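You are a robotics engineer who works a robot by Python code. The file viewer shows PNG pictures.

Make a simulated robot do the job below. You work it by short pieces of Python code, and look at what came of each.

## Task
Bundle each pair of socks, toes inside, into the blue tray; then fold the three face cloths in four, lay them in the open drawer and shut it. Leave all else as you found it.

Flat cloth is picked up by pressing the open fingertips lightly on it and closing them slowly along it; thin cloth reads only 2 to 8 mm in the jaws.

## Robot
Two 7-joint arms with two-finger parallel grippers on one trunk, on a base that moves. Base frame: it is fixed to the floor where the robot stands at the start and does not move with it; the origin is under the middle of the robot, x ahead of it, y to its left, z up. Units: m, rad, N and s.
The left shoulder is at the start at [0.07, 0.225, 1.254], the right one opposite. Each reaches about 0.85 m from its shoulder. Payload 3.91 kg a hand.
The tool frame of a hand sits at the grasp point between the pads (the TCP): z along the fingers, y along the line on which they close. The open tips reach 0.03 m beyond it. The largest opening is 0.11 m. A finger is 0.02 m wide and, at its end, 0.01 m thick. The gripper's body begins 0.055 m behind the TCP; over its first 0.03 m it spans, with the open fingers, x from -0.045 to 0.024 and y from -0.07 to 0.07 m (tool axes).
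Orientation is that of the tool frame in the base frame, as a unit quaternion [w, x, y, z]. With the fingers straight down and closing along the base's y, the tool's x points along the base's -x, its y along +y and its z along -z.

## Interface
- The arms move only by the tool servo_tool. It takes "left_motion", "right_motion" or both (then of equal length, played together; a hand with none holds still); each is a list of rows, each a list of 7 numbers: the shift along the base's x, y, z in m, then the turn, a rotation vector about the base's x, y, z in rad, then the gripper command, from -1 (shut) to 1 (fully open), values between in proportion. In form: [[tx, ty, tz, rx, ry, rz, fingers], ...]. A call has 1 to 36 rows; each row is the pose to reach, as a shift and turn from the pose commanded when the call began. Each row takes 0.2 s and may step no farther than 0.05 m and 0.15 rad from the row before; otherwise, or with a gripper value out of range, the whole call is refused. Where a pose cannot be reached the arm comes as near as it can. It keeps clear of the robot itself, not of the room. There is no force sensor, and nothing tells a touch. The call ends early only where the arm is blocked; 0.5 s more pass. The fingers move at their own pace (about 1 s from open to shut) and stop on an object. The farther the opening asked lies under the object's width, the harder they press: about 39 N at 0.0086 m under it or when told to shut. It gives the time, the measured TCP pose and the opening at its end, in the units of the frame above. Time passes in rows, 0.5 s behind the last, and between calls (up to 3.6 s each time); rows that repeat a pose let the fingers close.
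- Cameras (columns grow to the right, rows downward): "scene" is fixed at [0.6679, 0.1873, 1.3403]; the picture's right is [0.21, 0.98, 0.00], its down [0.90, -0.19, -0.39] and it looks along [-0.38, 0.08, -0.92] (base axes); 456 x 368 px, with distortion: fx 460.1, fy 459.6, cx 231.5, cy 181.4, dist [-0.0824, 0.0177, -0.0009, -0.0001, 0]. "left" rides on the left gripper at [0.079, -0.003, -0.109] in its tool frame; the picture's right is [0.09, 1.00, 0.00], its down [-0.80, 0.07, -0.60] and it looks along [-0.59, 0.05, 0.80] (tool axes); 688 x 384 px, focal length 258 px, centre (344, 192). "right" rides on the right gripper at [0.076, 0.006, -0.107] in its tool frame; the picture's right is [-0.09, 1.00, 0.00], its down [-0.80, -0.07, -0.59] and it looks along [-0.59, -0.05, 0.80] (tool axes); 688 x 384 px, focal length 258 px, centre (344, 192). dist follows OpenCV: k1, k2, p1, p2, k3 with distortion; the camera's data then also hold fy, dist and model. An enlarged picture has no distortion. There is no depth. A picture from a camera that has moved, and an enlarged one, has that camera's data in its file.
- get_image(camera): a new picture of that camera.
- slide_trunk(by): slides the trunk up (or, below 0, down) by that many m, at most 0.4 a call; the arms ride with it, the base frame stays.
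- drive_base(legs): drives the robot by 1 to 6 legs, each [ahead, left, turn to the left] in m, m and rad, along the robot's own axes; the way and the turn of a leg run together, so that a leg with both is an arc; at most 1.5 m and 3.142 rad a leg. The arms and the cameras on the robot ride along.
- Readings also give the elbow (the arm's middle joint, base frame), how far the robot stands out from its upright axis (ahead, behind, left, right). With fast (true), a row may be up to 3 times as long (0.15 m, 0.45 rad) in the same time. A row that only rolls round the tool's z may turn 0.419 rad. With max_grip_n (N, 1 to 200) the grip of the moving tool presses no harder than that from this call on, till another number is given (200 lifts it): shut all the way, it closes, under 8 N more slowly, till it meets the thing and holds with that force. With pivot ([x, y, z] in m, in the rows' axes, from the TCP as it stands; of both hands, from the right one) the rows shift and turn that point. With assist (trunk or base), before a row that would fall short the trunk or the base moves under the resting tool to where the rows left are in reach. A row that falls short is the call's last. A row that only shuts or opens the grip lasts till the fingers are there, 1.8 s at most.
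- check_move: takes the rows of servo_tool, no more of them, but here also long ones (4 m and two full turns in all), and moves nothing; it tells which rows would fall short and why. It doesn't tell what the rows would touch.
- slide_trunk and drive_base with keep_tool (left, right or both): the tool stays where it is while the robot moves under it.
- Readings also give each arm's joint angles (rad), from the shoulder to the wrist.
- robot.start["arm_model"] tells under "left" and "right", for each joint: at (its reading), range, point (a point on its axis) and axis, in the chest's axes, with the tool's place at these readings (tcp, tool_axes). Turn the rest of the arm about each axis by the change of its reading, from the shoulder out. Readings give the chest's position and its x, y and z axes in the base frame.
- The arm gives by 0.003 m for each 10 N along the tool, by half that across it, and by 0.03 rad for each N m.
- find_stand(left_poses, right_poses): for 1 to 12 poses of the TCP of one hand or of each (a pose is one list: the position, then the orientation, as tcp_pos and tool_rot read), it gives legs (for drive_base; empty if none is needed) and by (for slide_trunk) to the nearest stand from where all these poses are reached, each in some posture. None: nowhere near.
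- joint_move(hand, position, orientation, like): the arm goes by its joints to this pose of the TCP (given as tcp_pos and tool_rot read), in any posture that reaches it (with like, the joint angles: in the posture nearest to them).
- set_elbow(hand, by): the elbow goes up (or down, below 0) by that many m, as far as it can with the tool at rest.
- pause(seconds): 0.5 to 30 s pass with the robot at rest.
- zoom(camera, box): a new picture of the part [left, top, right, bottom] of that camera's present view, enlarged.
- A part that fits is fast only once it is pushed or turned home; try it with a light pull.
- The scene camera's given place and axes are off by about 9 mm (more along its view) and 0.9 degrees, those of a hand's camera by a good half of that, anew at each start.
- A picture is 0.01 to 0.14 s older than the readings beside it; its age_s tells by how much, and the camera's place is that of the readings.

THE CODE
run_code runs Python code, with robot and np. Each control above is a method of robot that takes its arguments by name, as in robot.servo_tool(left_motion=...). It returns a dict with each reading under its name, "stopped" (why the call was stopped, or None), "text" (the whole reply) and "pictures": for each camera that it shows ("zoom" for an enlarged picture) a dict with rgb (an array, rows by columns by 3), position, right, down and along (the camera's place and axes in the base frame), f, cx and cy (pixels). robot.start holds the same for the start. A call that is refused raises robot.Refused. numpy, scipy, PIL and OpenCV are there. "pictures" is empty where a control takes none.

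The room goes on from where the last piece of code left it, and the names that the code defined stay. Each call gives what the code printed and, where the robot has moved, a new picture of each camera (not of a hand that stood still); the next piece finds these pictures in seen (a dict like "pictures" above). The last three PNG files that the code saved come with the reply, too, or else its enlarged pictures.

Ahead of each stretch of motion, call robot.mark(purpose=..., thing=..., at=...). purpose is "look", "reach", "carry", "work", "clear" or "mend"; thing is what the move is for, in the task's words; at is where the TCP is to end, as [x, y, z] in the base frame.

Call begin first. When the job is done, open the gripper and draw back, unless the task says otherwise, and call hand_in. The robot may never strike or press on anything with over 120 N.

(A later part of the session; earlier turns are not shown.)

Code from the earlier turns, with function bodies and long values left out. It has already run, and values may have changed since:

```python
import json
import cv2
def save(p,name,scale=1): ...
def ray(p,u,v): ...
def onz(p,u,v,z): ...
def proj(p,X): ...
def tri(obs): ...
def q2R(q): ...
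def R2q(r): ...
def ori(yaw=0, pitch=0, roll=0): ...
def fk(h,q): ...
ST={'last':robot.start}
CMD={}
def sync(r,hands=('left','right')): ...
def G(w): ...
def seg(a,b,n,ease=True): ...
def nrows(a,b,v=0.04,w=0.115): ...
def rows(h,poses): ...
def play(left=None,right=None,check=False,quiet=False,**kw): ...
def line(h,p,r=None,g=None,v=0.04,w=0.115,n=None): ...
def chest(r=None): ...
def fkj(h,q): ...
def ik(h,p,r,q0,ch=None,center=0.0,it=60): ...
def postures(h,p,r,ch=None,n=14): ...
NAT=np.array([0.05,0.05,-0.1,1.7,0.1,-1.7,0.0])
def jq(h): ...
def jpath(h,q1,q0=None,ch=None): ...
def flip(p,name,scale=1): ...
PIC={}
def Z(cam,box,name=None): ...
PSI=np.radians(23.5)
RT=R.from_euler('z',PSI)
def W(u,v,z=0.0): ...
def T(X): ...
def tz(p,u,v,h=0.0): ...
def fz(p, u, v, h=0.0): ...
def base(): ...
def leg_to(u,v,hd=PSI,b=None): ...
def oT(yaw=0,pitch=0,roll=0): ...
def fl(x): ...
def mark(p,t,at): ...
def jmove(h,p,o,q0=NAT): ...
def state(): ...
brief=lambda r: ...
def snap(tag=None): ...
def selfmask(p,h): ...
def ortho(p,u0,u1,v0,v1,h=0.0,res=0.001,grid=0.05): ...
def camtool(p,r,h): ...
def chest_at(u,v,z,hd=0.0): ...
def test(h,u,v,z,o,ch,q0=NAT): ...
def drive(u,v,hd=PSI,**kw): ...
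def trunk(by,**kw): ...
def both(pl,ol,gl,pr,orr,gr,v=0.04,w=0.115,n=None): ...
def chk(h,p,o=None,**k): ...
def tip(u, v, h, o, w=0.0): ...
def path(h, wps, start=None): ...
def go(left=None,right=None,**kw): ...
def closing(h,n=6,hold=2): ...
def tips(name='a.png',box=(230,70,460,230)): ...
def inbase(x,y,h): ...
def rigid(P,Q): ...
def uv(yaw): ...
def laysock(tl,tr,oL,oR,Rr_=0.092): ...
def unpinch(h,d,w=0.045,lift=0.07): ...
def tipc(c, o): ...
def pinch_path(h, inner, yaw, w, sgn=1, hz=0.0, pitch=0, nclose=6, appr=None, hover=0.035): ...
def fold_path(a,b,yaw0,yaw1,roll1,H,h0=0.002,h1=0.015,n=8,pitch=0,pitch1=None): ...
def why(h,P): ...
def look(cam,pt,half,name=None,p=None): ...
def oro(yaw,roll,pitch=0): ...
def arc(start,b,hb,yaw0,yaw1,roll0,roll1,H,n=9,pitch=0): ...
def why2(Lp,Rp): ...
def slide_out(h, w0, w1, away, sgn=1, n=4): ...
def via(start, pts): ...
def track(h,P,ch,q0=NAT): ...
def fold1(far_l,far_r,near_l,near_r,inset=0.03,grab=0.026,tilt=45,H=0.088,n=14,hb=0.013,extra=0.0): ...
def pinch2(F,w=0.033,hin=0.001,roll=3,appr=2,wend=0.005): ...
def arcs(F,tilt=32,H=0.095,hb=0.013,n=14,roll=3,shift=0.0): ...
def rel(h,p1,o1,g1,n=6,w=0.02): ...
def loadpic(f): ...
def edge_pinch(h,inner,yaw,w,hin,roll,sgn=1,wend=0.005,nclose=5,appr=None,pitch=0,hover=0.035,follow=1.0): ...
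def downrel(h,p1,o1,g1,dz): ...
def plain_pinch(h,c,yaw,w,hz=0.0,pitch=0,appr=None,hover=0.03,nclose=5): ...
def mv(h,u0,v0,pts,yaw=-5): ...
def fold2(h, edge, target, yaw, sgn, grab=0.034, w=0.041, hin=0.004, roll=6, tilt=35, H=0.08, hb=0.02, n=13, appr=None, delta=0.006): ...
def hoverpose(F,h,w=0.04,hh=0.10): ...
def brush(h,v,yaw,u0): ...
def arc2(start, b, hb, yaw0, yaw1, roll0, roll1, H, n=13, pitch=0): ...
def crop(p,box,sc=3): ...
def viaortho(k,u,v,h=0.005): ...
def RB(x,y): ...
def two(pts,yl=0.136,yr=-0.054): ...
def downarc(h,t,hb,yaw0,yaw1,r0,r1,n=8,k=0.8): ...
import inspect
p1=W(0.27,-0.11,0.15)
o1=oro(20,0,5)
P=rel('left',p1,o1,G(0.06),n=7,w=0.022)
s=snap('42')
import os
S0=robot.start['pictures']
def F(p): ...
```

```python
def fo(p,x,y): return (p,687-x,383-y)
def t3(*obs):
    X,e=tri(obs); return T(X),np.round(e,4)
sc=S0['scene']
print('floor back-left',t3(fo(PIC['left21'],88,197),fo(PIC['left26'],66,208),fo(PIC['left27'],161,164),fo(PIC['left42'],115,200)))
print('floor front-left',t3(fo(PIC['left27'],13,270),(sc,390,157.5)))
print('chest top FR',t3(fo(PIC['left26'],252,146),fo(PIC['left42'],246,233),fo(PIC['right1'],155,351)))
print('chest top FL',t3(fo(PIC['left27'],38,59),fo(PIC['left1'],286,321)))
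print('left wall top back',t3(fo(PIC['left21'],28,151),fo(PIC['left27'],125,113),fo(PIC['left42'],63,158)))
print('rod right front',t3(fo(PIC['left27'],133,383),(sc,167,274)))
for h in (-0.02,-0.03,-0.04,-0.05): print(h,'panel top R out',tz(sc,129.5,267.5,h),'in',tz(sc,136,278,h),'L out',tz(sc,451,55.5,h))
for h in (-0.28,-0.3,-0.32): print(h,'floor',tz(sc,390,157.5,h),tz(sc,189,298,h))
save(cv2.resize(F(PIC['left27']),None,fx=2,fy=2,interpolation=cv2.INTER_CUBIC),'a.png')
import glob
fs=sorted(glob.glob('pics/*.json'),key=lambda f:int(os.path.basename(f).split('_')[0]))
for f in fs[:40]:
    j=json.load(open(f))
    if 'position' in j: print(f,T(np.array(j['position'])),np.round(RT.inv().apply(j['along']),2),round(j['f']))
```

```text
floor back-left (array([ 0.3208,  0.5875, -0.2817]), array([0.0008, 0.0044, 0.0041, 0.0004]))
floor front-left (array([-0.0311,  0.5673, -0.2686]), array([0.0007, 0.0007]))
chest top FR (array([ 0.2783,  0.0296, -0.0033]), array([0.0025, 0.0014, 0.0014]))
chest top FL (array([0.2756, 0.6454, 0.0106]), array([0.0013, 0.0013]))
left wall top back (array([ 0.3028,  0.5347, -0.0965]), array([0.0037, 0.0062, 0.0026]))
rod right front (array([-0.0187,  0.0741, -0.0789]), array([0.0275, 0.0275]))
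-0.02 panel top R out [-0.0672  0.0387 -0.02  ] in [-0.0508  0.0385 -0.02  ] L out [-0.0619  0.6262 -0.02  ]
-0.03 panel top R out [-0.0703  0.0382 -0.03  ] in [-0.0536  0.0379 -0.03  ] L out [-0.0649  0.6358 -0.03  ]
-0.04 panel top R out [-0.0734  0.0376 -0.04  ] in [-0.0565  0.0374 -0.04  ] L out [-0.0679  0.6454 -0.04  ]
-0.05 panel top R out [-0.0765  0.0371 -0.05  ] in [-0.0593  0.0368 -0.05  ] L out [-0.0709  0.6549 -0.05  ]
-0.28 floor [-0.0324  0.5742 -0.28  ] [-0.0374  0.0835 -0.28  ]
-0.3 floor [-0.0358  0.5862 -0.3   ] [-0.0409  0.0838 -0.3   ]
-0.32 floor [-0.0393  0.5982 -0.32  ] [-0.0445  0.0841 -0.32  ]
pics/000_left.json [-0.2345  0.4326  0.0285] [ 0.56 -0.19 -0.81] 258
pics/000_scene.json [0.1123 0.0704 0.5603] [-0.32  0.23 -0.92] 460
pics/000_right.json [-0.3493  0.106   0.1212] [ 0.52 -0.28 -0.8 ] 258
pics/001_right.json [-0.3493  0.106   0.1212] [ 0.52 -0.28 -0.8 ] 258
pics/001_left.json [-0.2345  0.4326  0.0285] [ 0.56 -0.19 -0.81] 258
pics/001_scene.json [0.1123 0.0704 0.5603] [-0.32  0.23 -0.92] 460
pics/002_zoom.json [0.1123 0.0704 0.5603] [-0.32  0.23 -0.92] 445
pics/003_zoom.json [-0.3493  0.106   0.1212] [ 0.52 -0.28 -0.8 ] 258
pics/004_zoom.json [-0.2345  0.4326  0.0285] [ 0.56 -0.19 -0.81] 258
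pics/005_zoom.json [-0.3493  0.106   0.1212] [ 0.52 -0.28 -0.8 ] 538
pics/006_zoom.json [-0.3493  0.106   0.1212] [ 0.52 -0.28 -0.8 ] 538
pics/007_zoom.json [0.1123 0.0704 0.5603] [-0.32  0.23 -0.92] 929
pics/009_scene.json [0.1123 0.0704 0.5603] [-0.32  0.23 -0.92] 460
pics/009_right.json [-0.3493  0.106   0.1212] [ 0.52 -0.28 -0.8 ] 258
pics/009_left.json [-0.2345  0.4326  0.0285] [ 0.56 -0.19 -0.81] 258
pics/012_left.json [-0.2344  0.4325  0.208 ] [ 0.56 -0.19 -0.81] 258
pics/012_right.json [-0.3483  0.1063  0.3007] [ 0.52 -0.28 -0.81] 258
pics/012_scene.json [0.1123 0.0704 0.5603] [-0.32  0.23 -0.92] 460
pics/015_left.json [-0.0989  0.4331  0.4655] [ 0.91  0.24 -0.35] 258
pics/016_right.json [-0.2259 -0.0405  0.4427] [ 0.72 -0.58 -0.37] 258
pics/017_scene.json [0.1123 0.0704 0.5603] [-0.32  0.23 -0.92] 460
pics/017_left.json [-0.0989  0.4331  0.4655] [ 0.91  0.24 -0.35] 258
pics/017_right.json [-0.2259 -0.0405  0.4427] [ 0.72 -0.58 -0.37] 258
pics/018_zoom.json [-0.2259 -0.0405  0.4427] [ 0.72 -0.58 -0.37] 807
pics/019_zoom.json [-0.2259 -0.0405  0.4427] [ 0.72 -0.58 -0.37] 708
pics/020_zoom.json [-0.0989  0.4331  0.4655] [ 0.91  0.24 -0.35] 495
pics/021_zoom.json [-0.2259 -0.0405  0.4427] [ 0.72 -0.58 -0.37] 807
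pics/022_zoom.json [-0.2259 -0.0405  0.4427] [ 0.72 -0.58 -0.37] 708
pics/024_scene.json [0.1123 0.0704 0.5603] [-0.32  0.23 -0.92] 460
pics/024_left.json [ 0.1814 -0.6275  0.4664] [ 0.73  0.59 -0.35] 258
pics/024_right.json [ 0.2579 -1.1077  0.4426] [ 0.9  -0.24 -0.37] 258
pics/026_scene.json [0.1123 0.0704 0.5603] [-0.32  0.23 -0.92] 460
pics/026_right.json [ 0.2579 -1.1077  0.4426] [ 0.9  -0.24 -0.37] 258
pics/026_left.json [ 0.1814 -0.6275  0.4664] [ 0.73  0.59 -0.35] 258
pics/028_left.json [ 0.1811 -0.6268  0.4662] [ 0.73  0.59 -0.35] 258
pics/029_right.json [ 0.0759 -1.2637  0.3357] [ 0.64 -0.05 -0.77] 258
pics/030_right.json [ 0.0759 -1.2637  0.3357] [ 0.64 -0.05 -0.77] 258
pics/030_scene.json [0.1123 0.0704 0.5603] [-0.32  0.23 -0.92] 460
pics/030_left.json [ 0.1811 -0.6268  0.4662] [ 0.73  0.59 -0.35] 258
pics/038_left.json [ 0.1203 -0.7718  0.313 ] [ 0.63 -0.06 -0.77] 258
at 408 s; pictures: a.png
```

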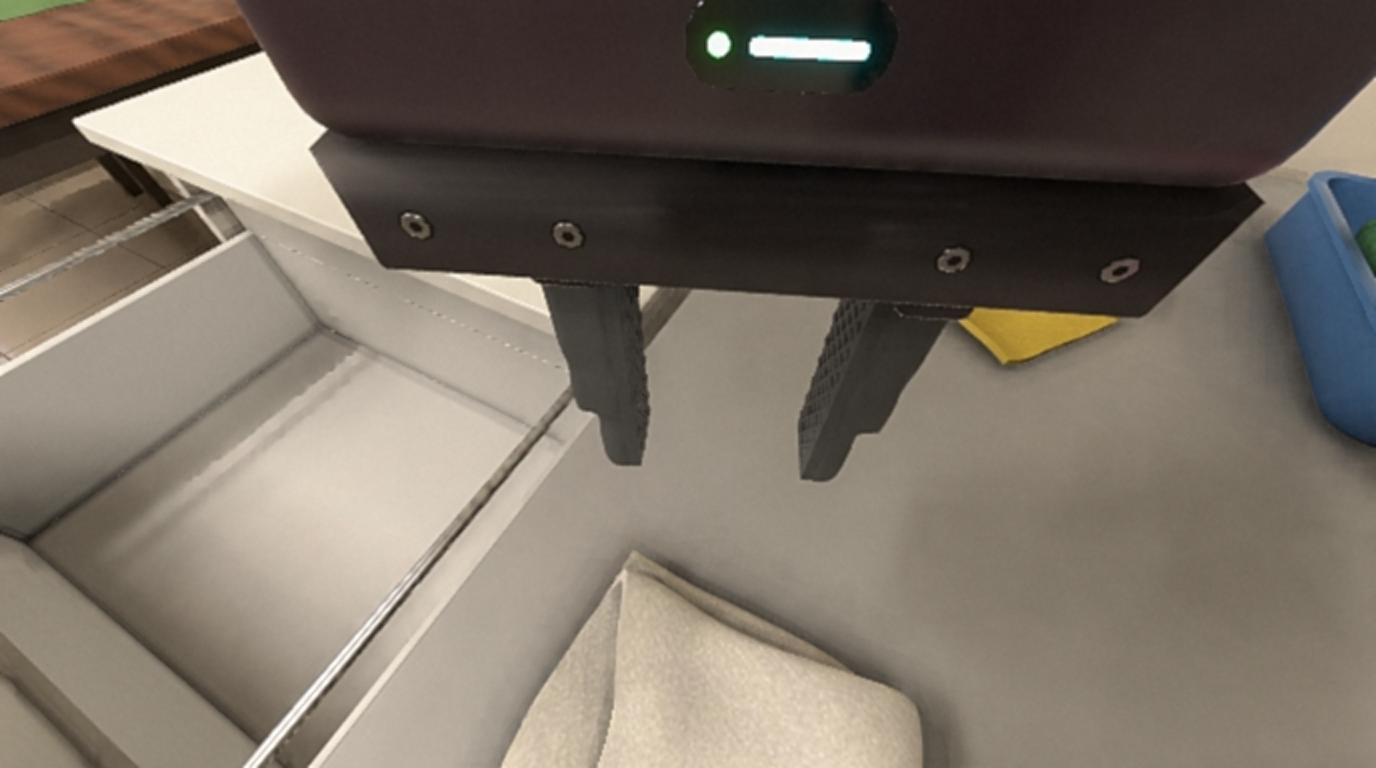

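```python
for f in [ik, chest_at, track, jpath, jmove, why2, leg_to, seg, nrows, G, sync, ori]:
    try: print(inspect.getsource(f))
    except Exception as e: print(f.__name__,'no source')
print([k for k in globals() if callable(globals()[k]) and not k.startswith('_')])
print(NAT)
am=robot.start['arm_model']; print(json.dumps(am['left'])[:1800])
print({k:v for k,v in ST['last'].items() if k not in('text','pictures')})
print(robot.start['chest position'])
```

```text
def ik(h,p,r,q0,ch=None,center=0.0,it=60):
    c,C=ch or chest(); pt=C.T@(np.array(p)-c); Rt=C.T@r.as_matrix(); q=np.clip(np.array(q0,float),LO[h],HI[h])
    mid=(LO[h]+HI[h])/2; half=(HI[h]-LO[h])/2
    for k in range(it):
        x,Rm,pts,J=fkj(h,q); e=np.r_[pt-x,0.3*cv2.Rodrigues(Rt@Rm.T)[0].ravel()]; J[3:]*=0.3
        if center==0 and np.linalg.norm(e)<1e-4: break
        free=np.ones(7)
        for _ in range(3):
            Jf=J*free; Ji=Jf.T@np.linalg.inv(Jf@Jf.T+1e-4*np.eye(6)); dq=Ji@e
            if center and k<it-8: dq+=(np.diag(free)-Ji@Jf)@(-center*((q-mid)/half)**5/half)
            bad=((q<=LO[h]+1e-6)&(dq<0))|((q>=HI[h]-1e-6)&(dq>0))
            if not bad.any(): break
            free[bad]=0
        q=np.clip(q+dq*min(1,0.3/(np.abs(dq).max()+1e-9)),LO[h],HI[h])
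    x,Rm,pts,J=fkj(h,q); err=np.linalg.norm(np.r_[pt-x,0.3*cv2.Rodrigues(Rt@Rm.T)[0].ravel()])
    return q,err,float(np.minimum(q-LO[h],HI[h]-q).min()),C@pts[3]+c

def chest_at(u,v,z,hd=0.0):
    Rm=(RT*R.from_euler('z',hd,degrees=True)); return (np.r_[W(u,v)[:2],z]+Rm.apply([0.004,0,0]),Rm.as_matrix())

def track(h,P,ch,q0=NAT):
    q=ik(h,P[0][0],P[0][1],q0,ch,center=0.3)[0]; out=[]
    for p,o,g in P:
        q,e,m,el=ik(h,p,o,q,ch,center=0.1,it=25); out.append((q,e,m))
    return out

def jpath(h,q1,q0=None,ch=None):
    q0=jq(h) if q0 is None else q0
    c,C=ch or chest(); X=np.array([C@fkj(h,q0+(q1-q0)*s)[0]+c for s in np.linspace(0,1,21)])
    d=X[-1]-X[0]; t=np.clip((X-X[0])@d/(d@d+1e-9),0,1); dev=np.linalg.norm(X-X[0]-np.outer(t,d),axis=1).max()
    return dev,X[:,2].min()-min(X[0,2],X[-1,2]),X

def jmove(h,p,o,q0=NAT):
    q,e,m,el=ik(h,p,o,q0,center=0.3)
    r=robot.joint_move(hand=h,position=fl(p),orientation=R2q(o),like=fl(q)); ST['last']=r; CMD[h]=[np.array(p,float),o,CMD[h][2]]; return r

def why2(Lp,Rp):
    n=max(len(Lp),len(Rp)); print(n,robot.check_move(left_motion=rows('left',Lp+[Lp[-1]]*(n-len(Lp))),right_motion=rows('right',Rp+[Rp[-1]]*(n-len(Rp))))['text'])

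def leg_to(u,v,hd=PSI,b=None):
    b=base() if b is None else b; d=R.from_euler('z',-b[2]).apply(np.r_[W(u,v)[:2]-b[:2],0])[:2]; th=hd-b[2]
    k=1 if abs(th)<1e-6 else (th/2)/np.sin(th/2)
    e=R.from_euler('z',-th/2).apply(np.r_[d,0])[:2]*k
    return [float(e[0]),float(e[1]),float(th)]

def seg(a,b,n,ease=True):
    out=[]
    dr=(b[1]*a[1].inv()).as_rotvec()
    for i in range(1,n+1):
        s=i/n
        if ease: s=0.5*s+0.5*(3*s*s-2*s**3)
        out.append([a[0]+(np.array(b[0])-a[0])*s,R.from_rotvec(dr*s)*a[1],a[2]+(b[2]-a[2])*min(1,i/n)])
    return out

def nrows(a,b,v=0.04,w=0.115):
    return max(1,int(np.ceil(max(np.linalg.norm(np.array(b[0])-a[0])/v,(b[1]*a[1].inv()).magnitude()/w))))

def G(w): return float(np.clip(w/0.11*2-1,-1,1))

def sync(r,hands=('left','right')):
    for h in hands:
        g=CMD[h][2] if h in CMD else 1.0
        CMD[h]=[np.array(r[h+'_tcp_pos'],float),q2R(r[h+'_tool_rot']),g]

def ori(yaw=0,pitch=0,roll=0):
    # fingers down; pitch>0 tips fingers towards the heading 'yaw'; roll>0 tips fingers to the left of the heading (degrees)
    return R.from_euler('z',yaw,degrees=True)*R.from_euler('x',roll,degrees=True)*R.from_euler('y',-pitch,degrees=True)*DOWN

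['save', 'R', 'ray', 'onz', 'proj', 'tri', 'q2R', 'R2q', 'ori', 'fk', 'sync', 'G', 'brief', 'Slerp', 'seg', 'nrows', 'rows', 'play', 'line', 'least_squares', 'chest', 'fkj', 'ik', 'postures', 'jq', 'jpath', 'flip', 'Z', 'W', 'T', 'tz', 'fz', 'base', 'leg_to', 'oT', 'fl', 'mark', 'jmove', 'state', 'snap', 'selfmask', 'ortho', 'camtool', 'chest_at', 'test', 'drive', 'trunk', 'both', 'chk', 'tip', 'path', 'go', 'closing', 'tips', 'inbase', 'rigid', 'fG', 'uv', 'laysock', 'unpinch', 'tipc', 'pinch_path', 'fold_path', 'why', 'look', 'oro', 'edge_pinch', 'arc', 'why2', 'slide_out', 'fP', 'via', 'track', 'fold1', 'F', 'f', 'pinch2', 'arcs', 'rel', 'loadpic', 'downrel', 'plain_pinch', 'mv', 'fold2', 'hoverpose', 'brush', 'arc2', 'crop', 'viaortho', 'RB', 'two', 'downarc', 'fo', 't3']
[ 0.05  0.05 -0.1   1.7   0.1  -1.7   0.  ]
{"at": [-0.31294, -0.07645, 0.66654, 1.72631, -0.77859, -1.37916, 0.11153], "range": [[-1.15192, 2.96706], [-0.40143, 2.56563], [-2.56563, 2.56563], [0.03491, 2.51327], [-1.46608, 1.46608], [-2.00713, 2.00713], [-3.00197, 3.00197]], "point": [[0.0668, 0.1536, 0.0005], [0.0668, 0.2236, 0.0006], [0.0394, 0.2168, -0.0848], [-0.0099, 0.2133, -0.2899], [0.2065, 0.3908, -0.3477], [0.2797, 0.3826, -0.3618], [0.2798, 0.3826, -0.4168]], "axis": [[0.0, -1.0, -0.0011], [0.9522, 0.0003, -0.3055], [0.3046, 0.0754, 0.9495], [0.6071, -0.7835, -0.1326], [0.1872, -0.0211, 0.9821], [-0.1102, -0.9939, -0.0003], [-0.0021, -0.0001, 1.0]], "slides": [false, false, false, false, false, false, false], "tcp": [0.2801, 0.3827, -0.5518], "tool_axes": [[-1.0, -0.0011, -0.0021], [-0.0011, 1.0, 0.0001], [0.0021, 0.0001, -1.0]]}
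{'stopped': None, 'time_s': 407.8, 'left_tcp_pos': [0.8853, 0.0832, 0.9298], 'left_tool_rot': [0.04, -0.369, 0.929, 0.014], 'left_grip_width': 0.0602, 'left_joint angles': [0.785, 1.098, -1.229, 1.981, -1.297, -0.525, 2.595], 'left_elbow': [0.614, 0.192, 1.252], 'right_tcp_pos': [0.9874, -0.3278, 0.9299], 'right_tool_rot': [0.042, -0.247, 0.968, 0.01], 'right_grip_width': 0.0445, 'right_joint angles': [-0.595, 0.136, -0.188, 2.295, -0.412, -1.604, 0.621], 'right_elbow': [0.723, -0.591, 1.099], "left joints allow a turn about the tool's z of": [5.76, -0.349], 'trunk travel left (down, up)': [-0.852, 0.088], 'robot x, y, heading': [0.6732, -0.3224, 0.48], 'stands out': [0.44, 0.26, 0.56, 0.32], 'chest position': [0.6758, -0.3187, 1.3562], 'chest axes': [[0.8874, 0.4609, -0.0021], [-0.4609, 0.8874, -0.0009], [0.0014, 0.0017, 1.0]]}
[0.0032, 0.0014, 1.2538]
at 408 s; pictures: none, as the robot has not moved
```

```python
a=look('left',(0.32,-0.15,0.01),0.13,'a.png')
b=look('right',(0.15,-0.53,0.01),0.14,'b.png')
s=snap()
save(np.hstack([ortho(a,0.2,0.45,-0.28,-0.03,0.015,res=0.0005),ortho(s['right'],0.03,0.28,-0.65,-0.40,0.015,res=0.0005)]),'c.png')
```

```text
at 408 s; pictures: a.png, b.png, c.png
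```

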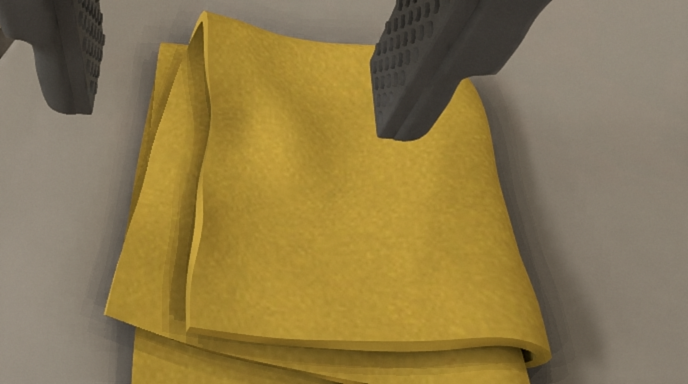

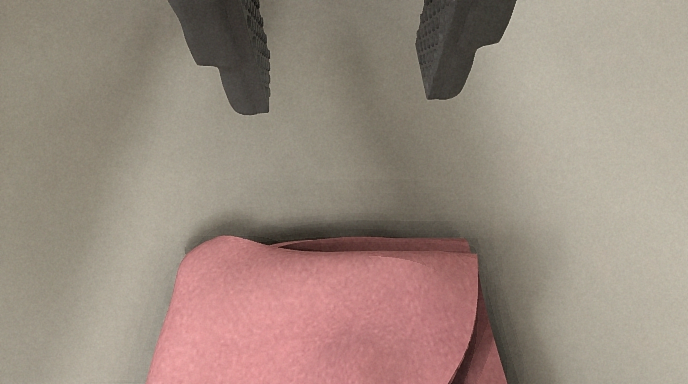

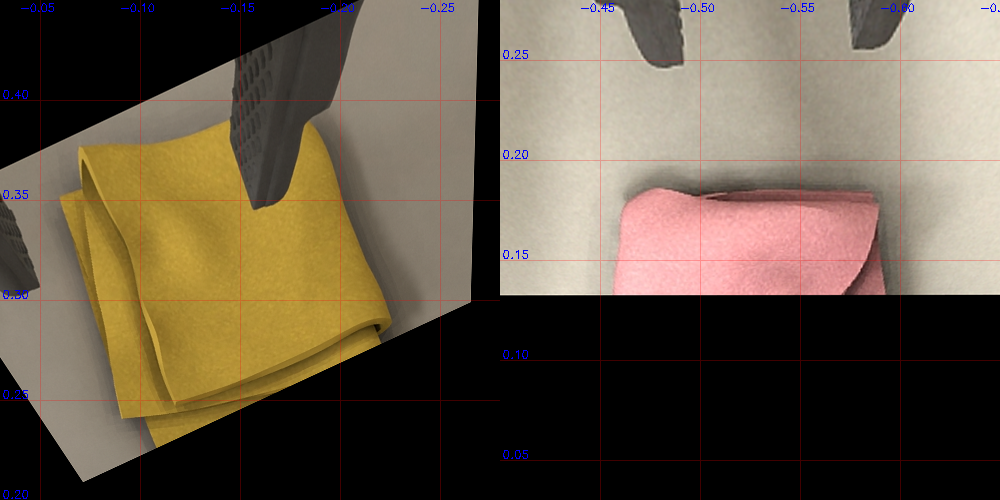

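```python
for z in (0.2,0.25,0.3,0.35): print(z,[round(float(np.linalg.norm(onz(sc,x,y,z)[:2])),3) for x,y in ((100,218),(176,170),(200,130),(160,62))])
save(np.hstack([ortho(PIC['right26'],0.0,0.25,-0.65,-0.40,0.015,res=0.0005),ortho(PIC['right21'],0.0,0.25,-0.65,-0.40,0.015,res=0.0005)]),'a.png')
PL=edge_pinch('left',(0.3213,-0.1694),20,0.05,0.009,8,sgn=1,appr=5,follow=0.0,hover=0.05)
PR=edge_pinch('right',(0.123,-0.497),0,0.05,0.009,8,sgn=-1,appr=5,follow=0.0,hover=0.05)
why2(PL,PR)
```

```text
0.2 [0.233, 0.196, 0.236, 0.289]
0.25 [0.249, 0.214, 0.238, 0.257]
0.3 [0.266, 0.232, 0.244, 0.228]
0.35 [0.284, 0.252, 0.252, 0.203]
16 every row is in reach
at 408 s; pictures: scene, a.png
```

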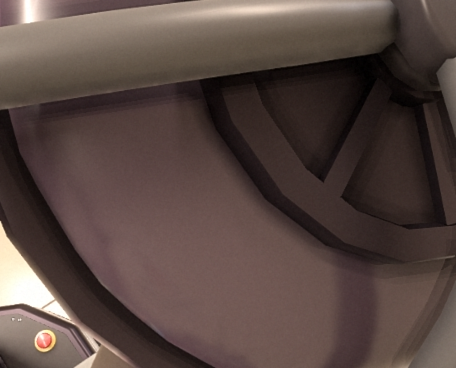

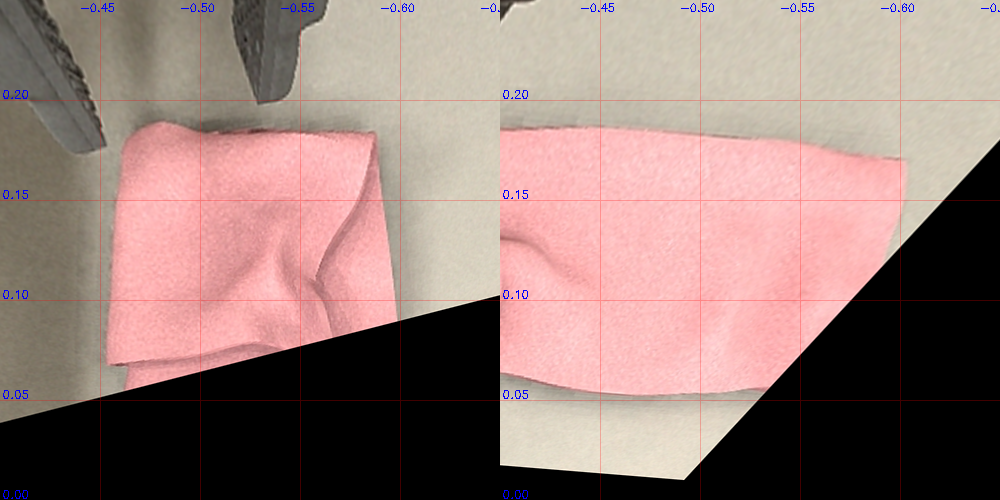

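```python
PL=edge_pinch('left',(0.3213,-0.1694),20,0.05,0.009,8,sgn=1,appr=5,follow=0.0,hover=0.05)
PR=edge_pinch('right',(0.120,-0.498),-4,0.05,0.008,8,sgn=-1,appr=5,follow=0.0,hover=0.05)
mark('reach','yellow and pink face cloths',PL[-1][0])
go(PL,PR); state(); s=snap('43')
a=Z('left',(190,0,480,230)); b=Z('right',(200,0,490,230)); save(np.hstack([F(a),F(b)]),'a.png')
```

```text
t 413.0 chest z 1.3577 base [-0.0861 -0.3992] 4.0
  left T [ 0.3314 -0.2003  0.0405] err [ 0.0002 -0.0037  0.0053] w 0.0106 q [ 0.96  0.5  -1.59  1.3  -1.25 -0.49  2.62]
  right T [ 0.1212 -0.4678  0.0411] err [-0.0008  0.0013  0.0069] w 0.0097 q [-0.28  0.46 -0.84  1.93 -0.29 -1.53  1.34]
t 413.0 chest z 1.3577 base [-0.0861 -0.3992] 4.0
  left T [ 0.3314 -0.2003  0.0405] err [ 0.0002 -0.0037  0.0053] w 0.0106 q [ 0.96  0.5  -1.59  1.3  -1.25 -0.49  2.62]
  right T [ 0.1212 -0.4678  0.0411] err [-0.0008  0.0013  0.0069] w 0.0097 q [-0.28  0.46 -0.84  1.93 -0.29 -1.53  1.34]
at 413 s; pictures: scene, right, left, a.png
```

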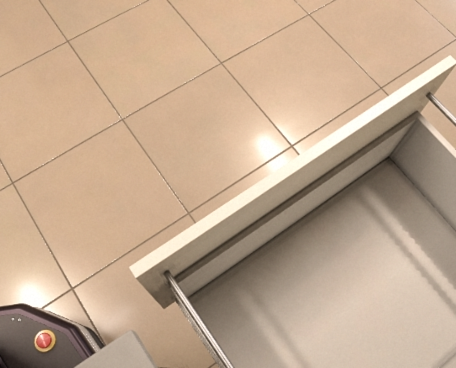

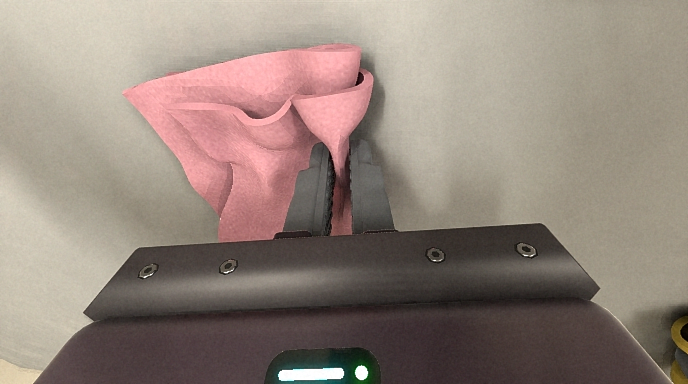

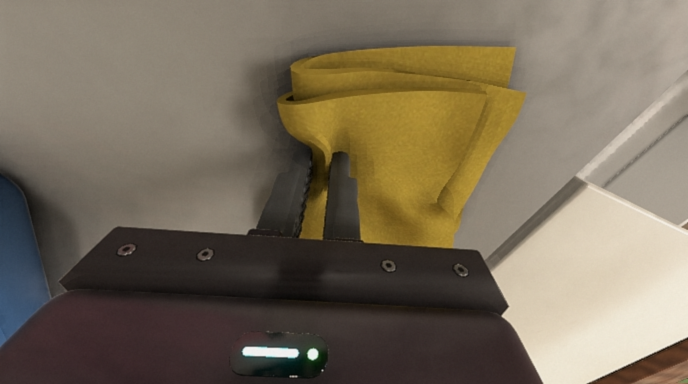

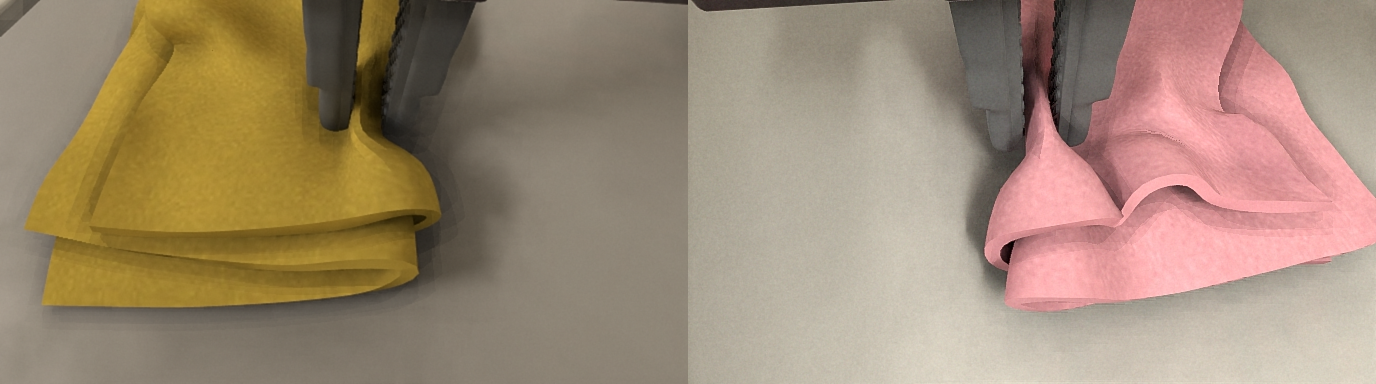

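```python
PL=via(CMD['left'],[(0.325,-0.182,0.045,20,12,0,2),(0.315,-0.165,0.10,16,12,0,2),(0.305,-0.18,0.16,10,11,0,2),(0.293,-0.215,0.19,4,10,0,3)])
PR=via(CMD['right'],[(0.122,-0.485,0.045,-4,-12,0,2),(0.135,-0.505,0.10,-2,-12,2,2),(0.20,-0.52,0.165,1,-11,4,2),(0.31,-0.535,0.19,4,-10,5,3)])
mark('carry','yellow and pink face cloths',PL[-1][0])
go(PL,PR); state(); s=snap('44')
a=Z('left',(130,0,530,260)); b=Z('right',(160,0,560,260)); save(np.hstack([F(a),F(b)]),'a.png')
```

```text
Traceback (most recent call last):
  File "code140", line 4, in <module>
    go(PL,PR); state(); s=snap('44')
    ~~^^^^^^^
  File "code26", line 18, in go
    if 'every row is in reach' not in t or 'short' in t: raise Exception('CHECK: '+t)
                                                         ^^^^^^^^^^^^^^^^^^^^^^^^^^^^
Exception: CHECK: right hand would fall short: row 9 (row 9: the arm would meet the robot's body; short by 0.022 m and 0.017 rad; another posture of the arm reaches the last pose; with assist the robot looks for a place from which the rows are in reach)
at 413 s; pictures: scene
```

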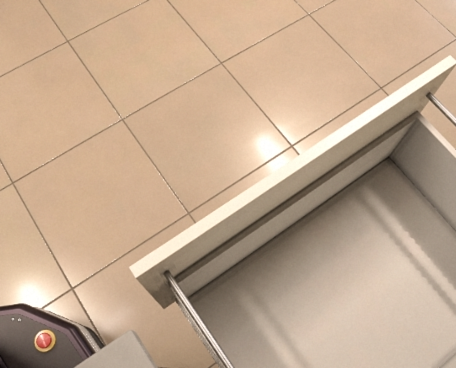

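```python
for pt in (9,12,15,18):
    PR=via(CMD['right'],[(0.122,-0.485,0.045,-4,-12,0,2),(0.135,-0.505,0.10,-2,-12,pt*0.3,2),(0.20,-0.52,0.16,1,-11,pt*0.7,2),(0.31,-0.535,0.185,4,-10,pt,3)])
    try:
        go(PL,PR); print('pitch',pt); break
    except Exception as e: print(pt,e)
state(); s=snap('44')
a=Z('left',(130,0,530,260)); b=Z('right',(160,0,560,260)); save(np.hstack([F(a),F(b)]),'a.png')
```

```text
t 415.9 chest z 1.3564 base [-0.0861 -0.3992] 4.0
  left T [ 0.294  -0.2213  0.2199] err [ 0.0007 -0.0011  0.0004] w 0.0072 q [ 1.69  0.52 -2.04  1.96 -1.33 -0.09  2.99]
  right T [ 0.3049 -0.5297  0.214 ] err [-0.0001  0.0005 -0.0002] w 0.0086 q [-0.16  0.19 -0.32  2.18 -0.28 -1.9   0.6 ]
pitch 9
t 415.9 chest z 1.3564 base [-0.0861 -0.3992] 4.0
  left T [ 0.294  -0.2213  0.2199] err [ 0.0007 -0.0011  0.0004] w 0.0072 q [ 1.69  0.52 -2.04  1.96 -1.33 -0.09  2.99]
  right T [ 0.3049 -0.5297  0.214 ] err [-0.0001  0.0005 -0.0002] w 0.0086 q [-0.16  0.19 -0.32  2.18 -0.28 -1.9   0.6 ]
at 417 s; pictures: scene, right, left, a.png
```

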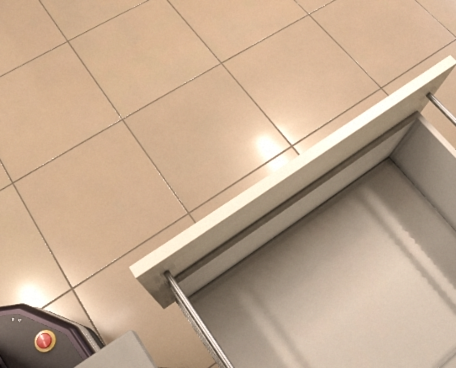

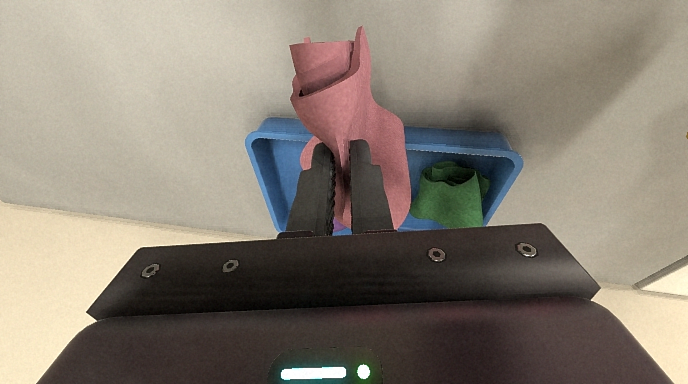

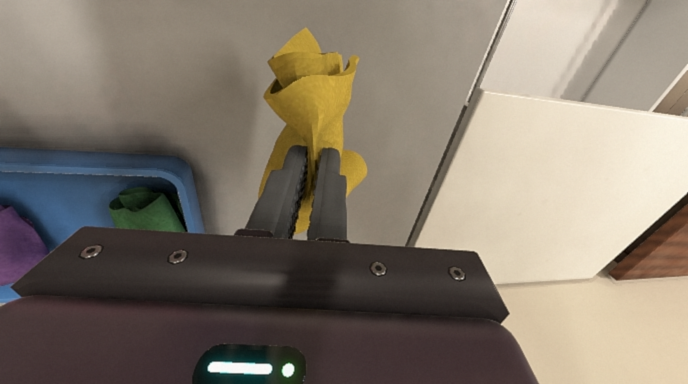

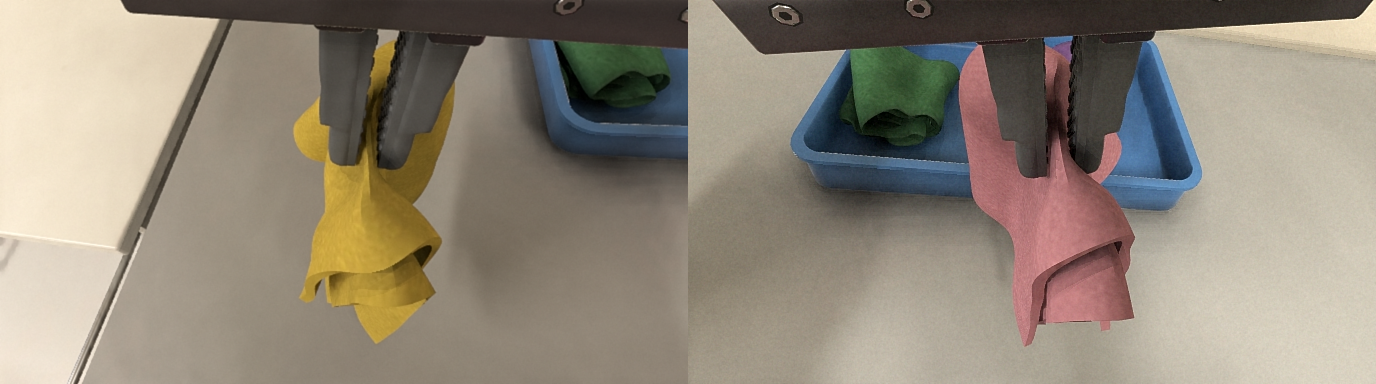

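```python
b0=base(); l1=leg_to(-0.36,-0.10,PSI); b1=np.r_[W(-0.36,-0.10)[:2],PSI]; l2=leg_to(-0.21,0.33,PSI,b1)
print(l1,l2, ST['last']['left_elbow'],T(np.array(ST['last']['left_elbow'])))
mark('carry','yellow and pink face cloths',W(0.18,0.48,0.22))
r=robot.drive_base(legs=[l1,l2]); ST['last']=r; sync(r); print(r['stopped']); state(); s=snap('45')
```

```text
[-0.2633295544487952, 0.3086141405362993, -0.06984762578133252] [0.15, 0.43, 0.0] [0.808, 0.154, 1.379] [ 0.2275 -0.016   0.599 ]
None
t 421.5 chest z 1.3564 base [-0.2027  0.3363] -0.01
  left T [0.1878 0.4837 0.2187] err [0. 0. 0.] w 0.0072 q [ 1.69  0.52 -2.04  1.96 -1.33 -0.09  3.  ]
  right T [0.1771 0.1752 0.2139] err [0. 0. 0.] w 0.0086 q [-0.16  0.19 -0.32  2.19 -0.28 -1.89  0.59]
at 422 s; pictures: scene, right, left
```

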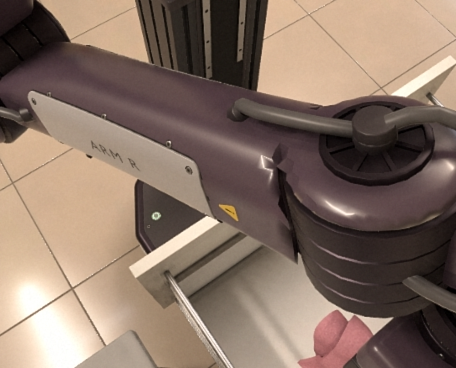

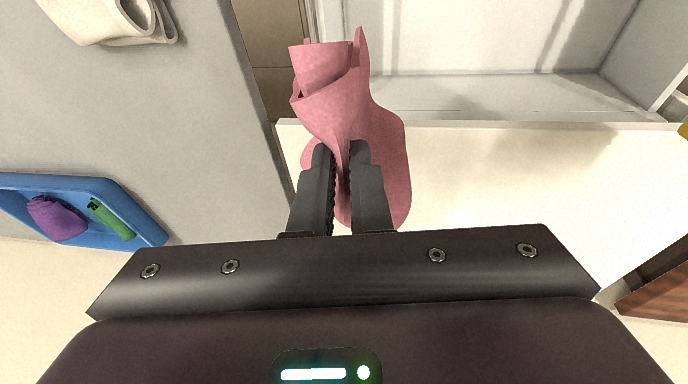

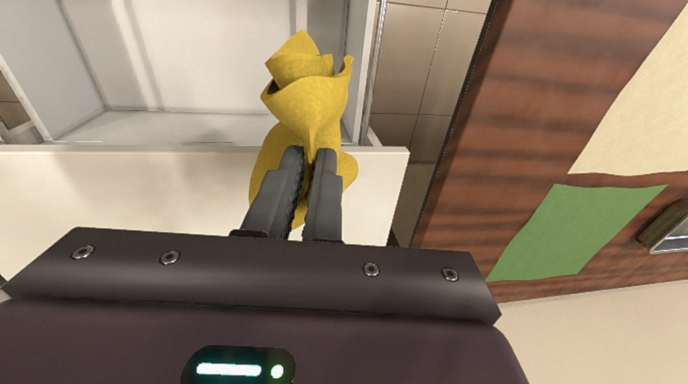

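```python
zl=Z('left',(0,0,400,223)); zr=Z('right',(288,0,688,223))
save(np.vstack([cv2.resize(F(zl),None,fx=1.5,fy=1.5,interpolation=cv2.INTER_CUBIC),cv2.resize(F(zr),None,fx=1.5,fy=1.5,interpolation=cv2.INTER_CUBIC)]),'a.png')
zw=Z('right',(0,0,230,128),'b.png')
save(np.hstack([ortho(zw,0.0,0.25,-0.25,0.0,0.01,res=0.0005),ortho(PIC['left26'],0.0,0.25,-0.25,0.0,0.01,res=0.0005)]),'c.png')
```

```text
at 424 s; pictures: a.png, b.png, c.png
```

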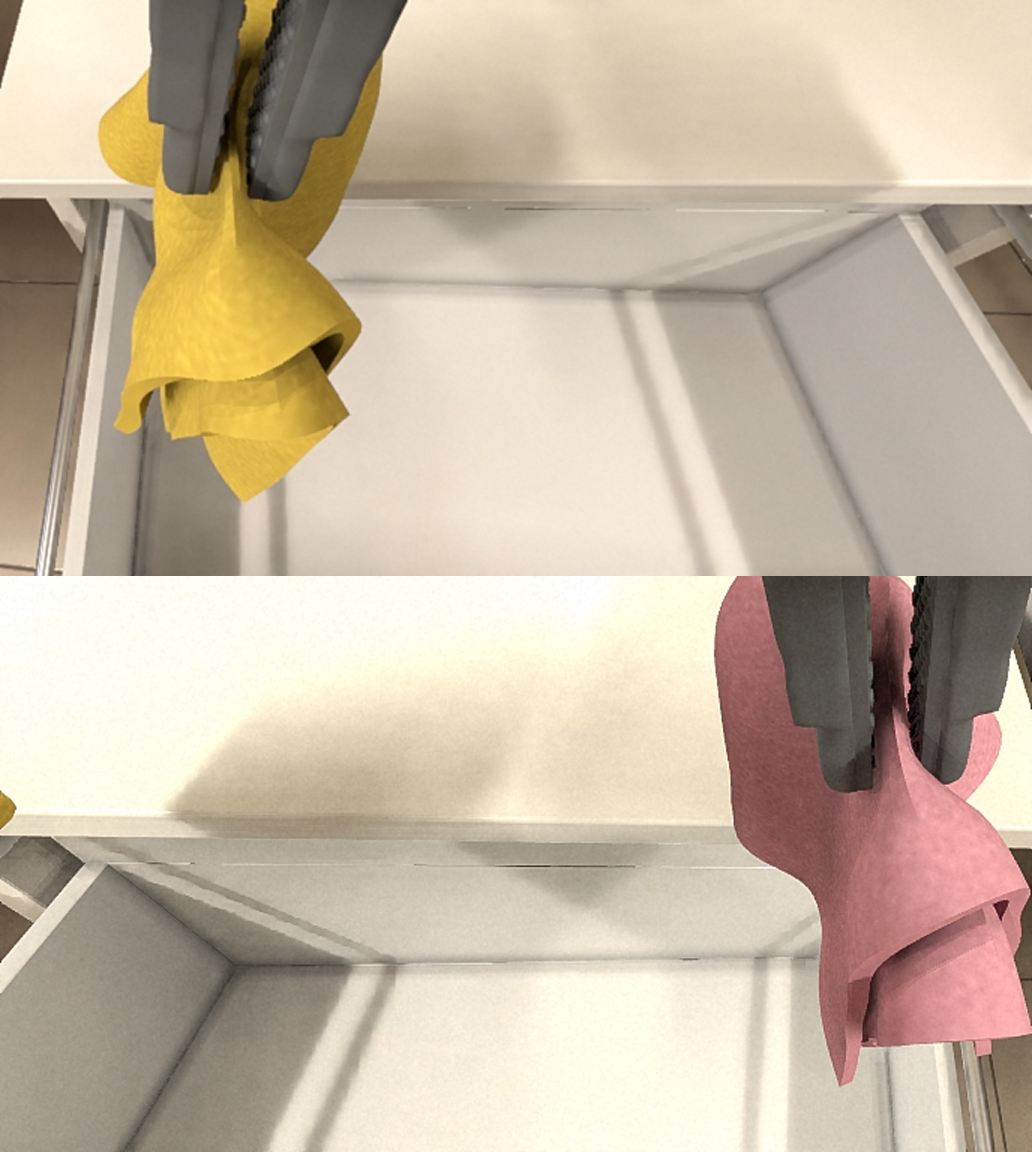

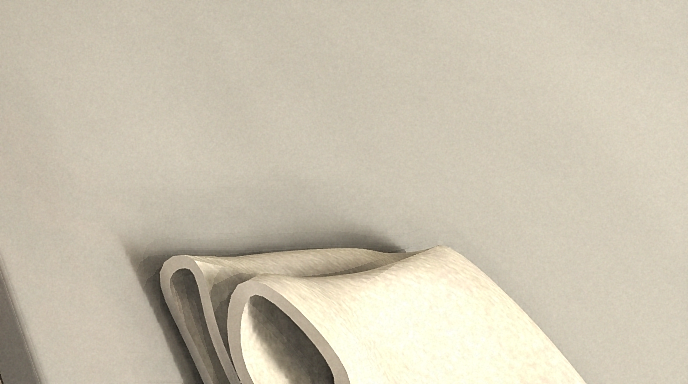

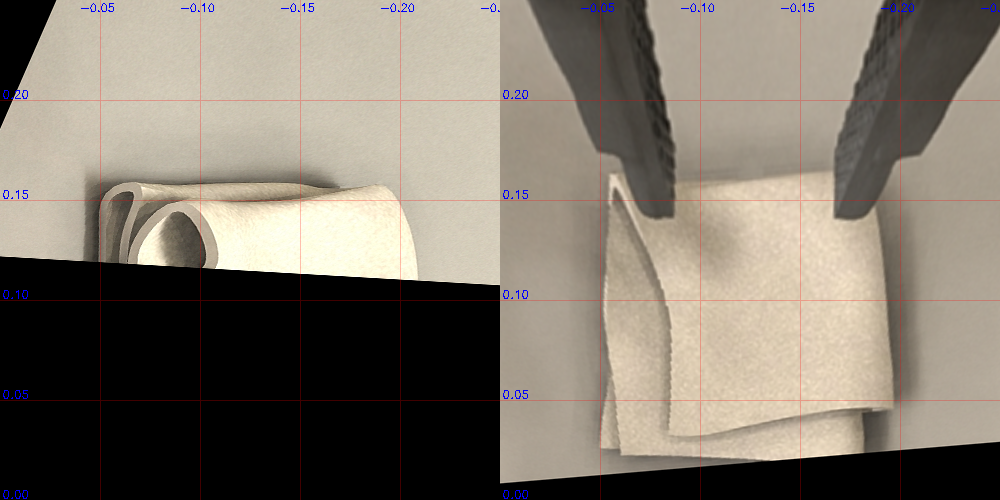

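```python
def f15(p,x,y): return (p,687-(x+0.5)/1.5+0.5,383-(y+0.5)/1.5+0.5)
print('rod shadow at back',t3(f15(zl,620,290),f15(zr,761,383)))
print('lit band edge',t3(f15(zl,657,291),f15(zr,792,382)))
print('back-left',t3(f15(zr,235,388),fo(PIC['left21'],88,197),fo(PIC['left27'],161,164),fo(PIC['left42'],115,200)))
for h in (-0.27,-0.28,-0.29):
    print(h,'BR',tz(*f15(zl,762,294),h),'BL',tz(*f15(zr,235,388),h),'L',tz(*f15(zl,135,570),h),'R',tz(*f15(zr,890,570),h),tz(*f15(zl,880,570),h),tz(*f15(zr,128,572),h))
print('chest edge',tz(*f15(zl,600,184),0.0),tz(*f15(zr,400,243),0.0))
print('rod L',tz(*f15(zl,45,570),-0.06),tz(*f15(zl,45,570),-0.08),'rod R',tz(*f15(zr,982,570),-0.06),tz(*f15(zr,982,570),-0.08))
```

```text
rod shadow at back (array([ 0.3261,  0.1892, -0.2986]), array([0.0041, 0.0041]))
lit band edge (array([ 0.3254,  0.1623, -0.2963]), array([0.0039, 0.0039]))
back-left (array([ 0.3189,  0.5812, -0.279 ]), array([0.0008, 0.0022, 0.0025, 0.0018]))
-0.27 BR [ 0.3197  0.1012 -0.27  ] BL [ 0.3152  0.5743 -0.27  ] L [ 0.1008  0.5859 -0.27  ] R [ 0.1772  0.092  -0.27  ] [ 0.1432  0.1062 -0.27  ] [ 0.2036  0.5729 -0.27  ]
-0.28 BR [ 0.3233  0.0951 -0.28  ] BL [ 0.3192  0.5809 -0.28  ] L [ 0.1008  0.5878 -0.28  ] R [ 0.1789  0.0902 -0.28  ] [ 0.1438  0.1001 -0.28  ] [ 0.2057  0.5794 -0.28  ]
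-0.29 BR [ 0.3269  0.0889 -0.29  ] BL [ 0.3233  0.5875 -0.29  ] L [ 0.1007  0.5897 -0.29  ] R [ 0.1805  0.0884 -0.29  ] [ 0.1445  0.094  -0.29  ] [ 0.2078  0.586  -0.29  ]
chest edge [0.2761 0.3157 0.    ] [0.2729 0.3639 0.    ]
rod L [ 0.098   0.5904 -0.06  ] [ 0.0977  0.5965 -0.08  ] rod R [ 0.1407  0.0862 -0.06  ] [ 0.1438  0.0803 -0.08  ]
at 424 s; pictures: none, as the robot has not moved
```

```python
HF=-0.289
def armpts(h,q,ch=None):
    c,C=ch or chest(); x,Rm,pts,J=fkj(h,q); return np.array([T(C@p+c) for p in list(pts[[1,3,4,5,6]])+[x]])
ch=chest_at(-0.2027,0.3363,1.18)
for h,sg,v0,v1 in (('left',1,0.54,0.44),('right',-1,0.136,0.236)):
    q=jq(h)
    for u,v,hh,rl,pt in ((0.185,(v0+v1)/2,0.02,10,5),(0.2,v0-sg*0.02,-0.08,25,8),(0.215,v0,HF+0.13,30,8),(0.215,v1,HF+0.02,22,8)):
        o=oro(0,rl*sg,pt); q,e,m,el=ik(h,tipc((u,v,hh),o),o,q,ch,center=0.1); print(h,np.round(q,2),round(e,4)); print(armpts(h,q,ch)[1:4].round(3).tolist())
mark('carry','yellow and pink face cloths',CMD['left'][0]-[0,0,0.175])
trunk(-0.175); state(); s=snap('46')
```

```text
left [ 1.53  0.6  -1.86  2.02 -1.47 -0.27  3.  ] 0.0009
[[0.127, 0.712, 0.386], [0.18, 0.442, 0.309], [0.166, 0.452, 0.236]]
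left [ 1.35  0.34 -2.05  1.67 -1.47 -0.48  3.  ] 0.0005
[[0.147, 0.644, 0.328], [0.195, 0.403, 0.183], [0.17, 0.428, 0.117]]
left [ 1.13  0.26 -2.03  1.32 -1.38 -0.62  2.8 ] 0.0
[[0.131, 0.621, 0.268], [0.217, 0.41, 0.094], [0.184, 0.431, 0.03]]
left [ 0.73  0.05 -1.65  0.77 -0.98 -0.86  2.2 ] 0.0
[[0.069, 0.554, 0.177], [0.211, 0.381, -0.001], [0.184, 0.358, -0.067]]
right [-0.05  0.19 -0.41  2.13 -0.09 -2.    0.5 ] 0.0
[[-0.127, 0.06, 0.104], [0.109, 0.186, 0.205], [0.166, 0.224, 0.236]]
right [ 0.1   0.43 -0.73  1.83 -0.15 -1.8   0.83] 0.0
[[-0.089, -0.003, 0.125], [0.123, 0.189, 0.118], [0.169, 0.248, 0.117]]
right [ 0.22  0.43 -0.9   1.53 -0.15 -1.63  0.95] 0.0
[[-0.057, -0.002, 0.131], [0.142, 0.187, 0.051], [0.184, 0.245, 0.03]]
right [ 0.34  0.12 -1.06  0.98 -0.11 -1.3   1.06] 0.0
[[-0.023, 0.09, 0.121], [0.146, 0.265, -0.029], [0.184, 0.318, -0.067]]
t 426.3 chest z 1.1813 base [-0.2027  0.3362] -0.01
  left T [0.1869 0.4824 0.0452] err [0. 0. 0.] w 0.0072 q [ 1.69  0.52 -2.04  1.96 -1.33 -0.09  2.99]
  right T [0.1762 0.174  0.0397] err [0. 0. 0.] w 0.0086 q [-0.16  0.19 -0.32  2.18 -0.28 -1.9   0.6 ]
at 427 s; pictures: scene, right, left
```

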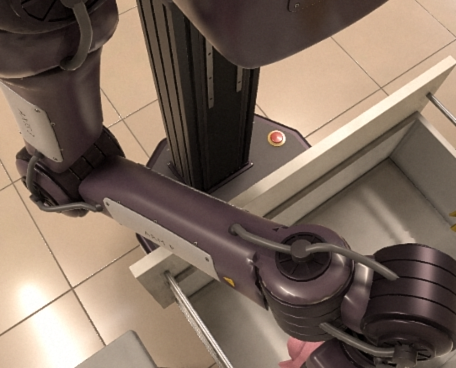

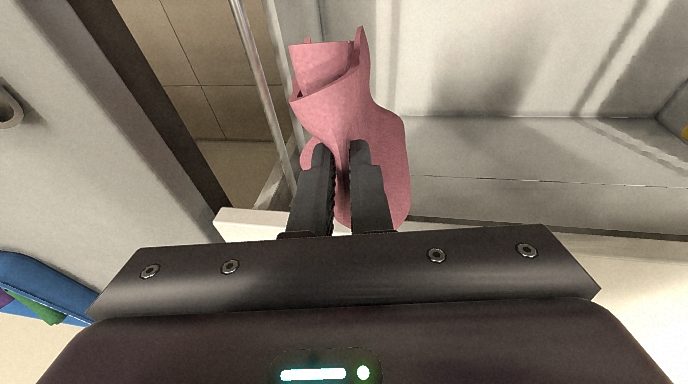

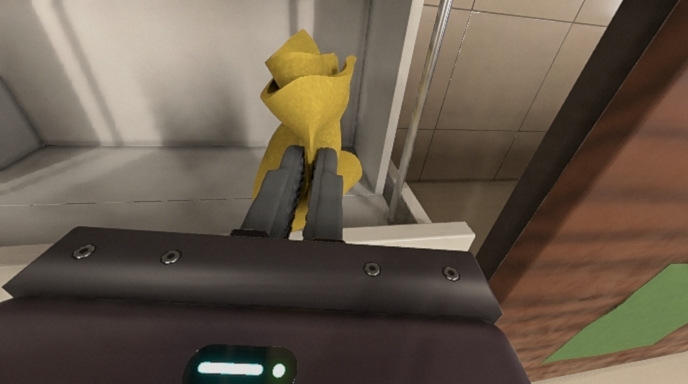

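```python
P=via(CMD['left'],[(0.19,0.505,-0.04,0,20,5,2),(0.20,0.528,HF+0.175,0,28,10,3)])
mark('carry','yellow face cloth',P[-1][0])
go(left=P); state(); s=snap('47'); print(armpts('left',jq('left')).round(3))
zr=Z('right',(430,0,688,144),'a.png'); zl=Z('left',(100,0,520,235),'b.png')
```

```text
t 428.6 chest z 1.1815 base [-0.2027  0.3362] -0.01
  left T [ 0.1948  0.5138 -0.0891] err [ 0.0001 -0.0003 -0.0012] w 0.007 q [ 1.28  0.29 -2.12  1.57 -1.42 -0.56  3.  ]
  right T [0.176  0.1738 0.0387] err [-0.0002 -0.0001 -0.001 ] w 0.0086 q [-0.16  0.19 -0.32  2.18 -0.27 -1.89  0.6 ]
t 428.6 chest z 1.1815 base [-0.2027  0.3362] -0.01
  left T [ 0.1948  0.5138 -0.0891] err [ 0.0001 -0.0003 -0.0012] w 0.007 q [ 1.28  0.29 -2.12  1.57 -1.42 -0.56  3.  ]
  right T [0.176  0.1738 0.0387] err [-0.0002 -0.0001 -0.001 ] w 0.0086 q [-0.16  0.19 -0.32  2.18 -0.27 -1.89  0.6 ]
[[-0.132  0.555  0.402]
 [ 0.145  0.625  0.309]
 [ 0.187  0.397  0.141]
 [ 0.159  0.425  0.077]
 [ 0.169  0.451  0.03 ]
 [ 0.193  0.513 -0.088]]
at 429 s; pictures: scene, left, a.png, b.png
```

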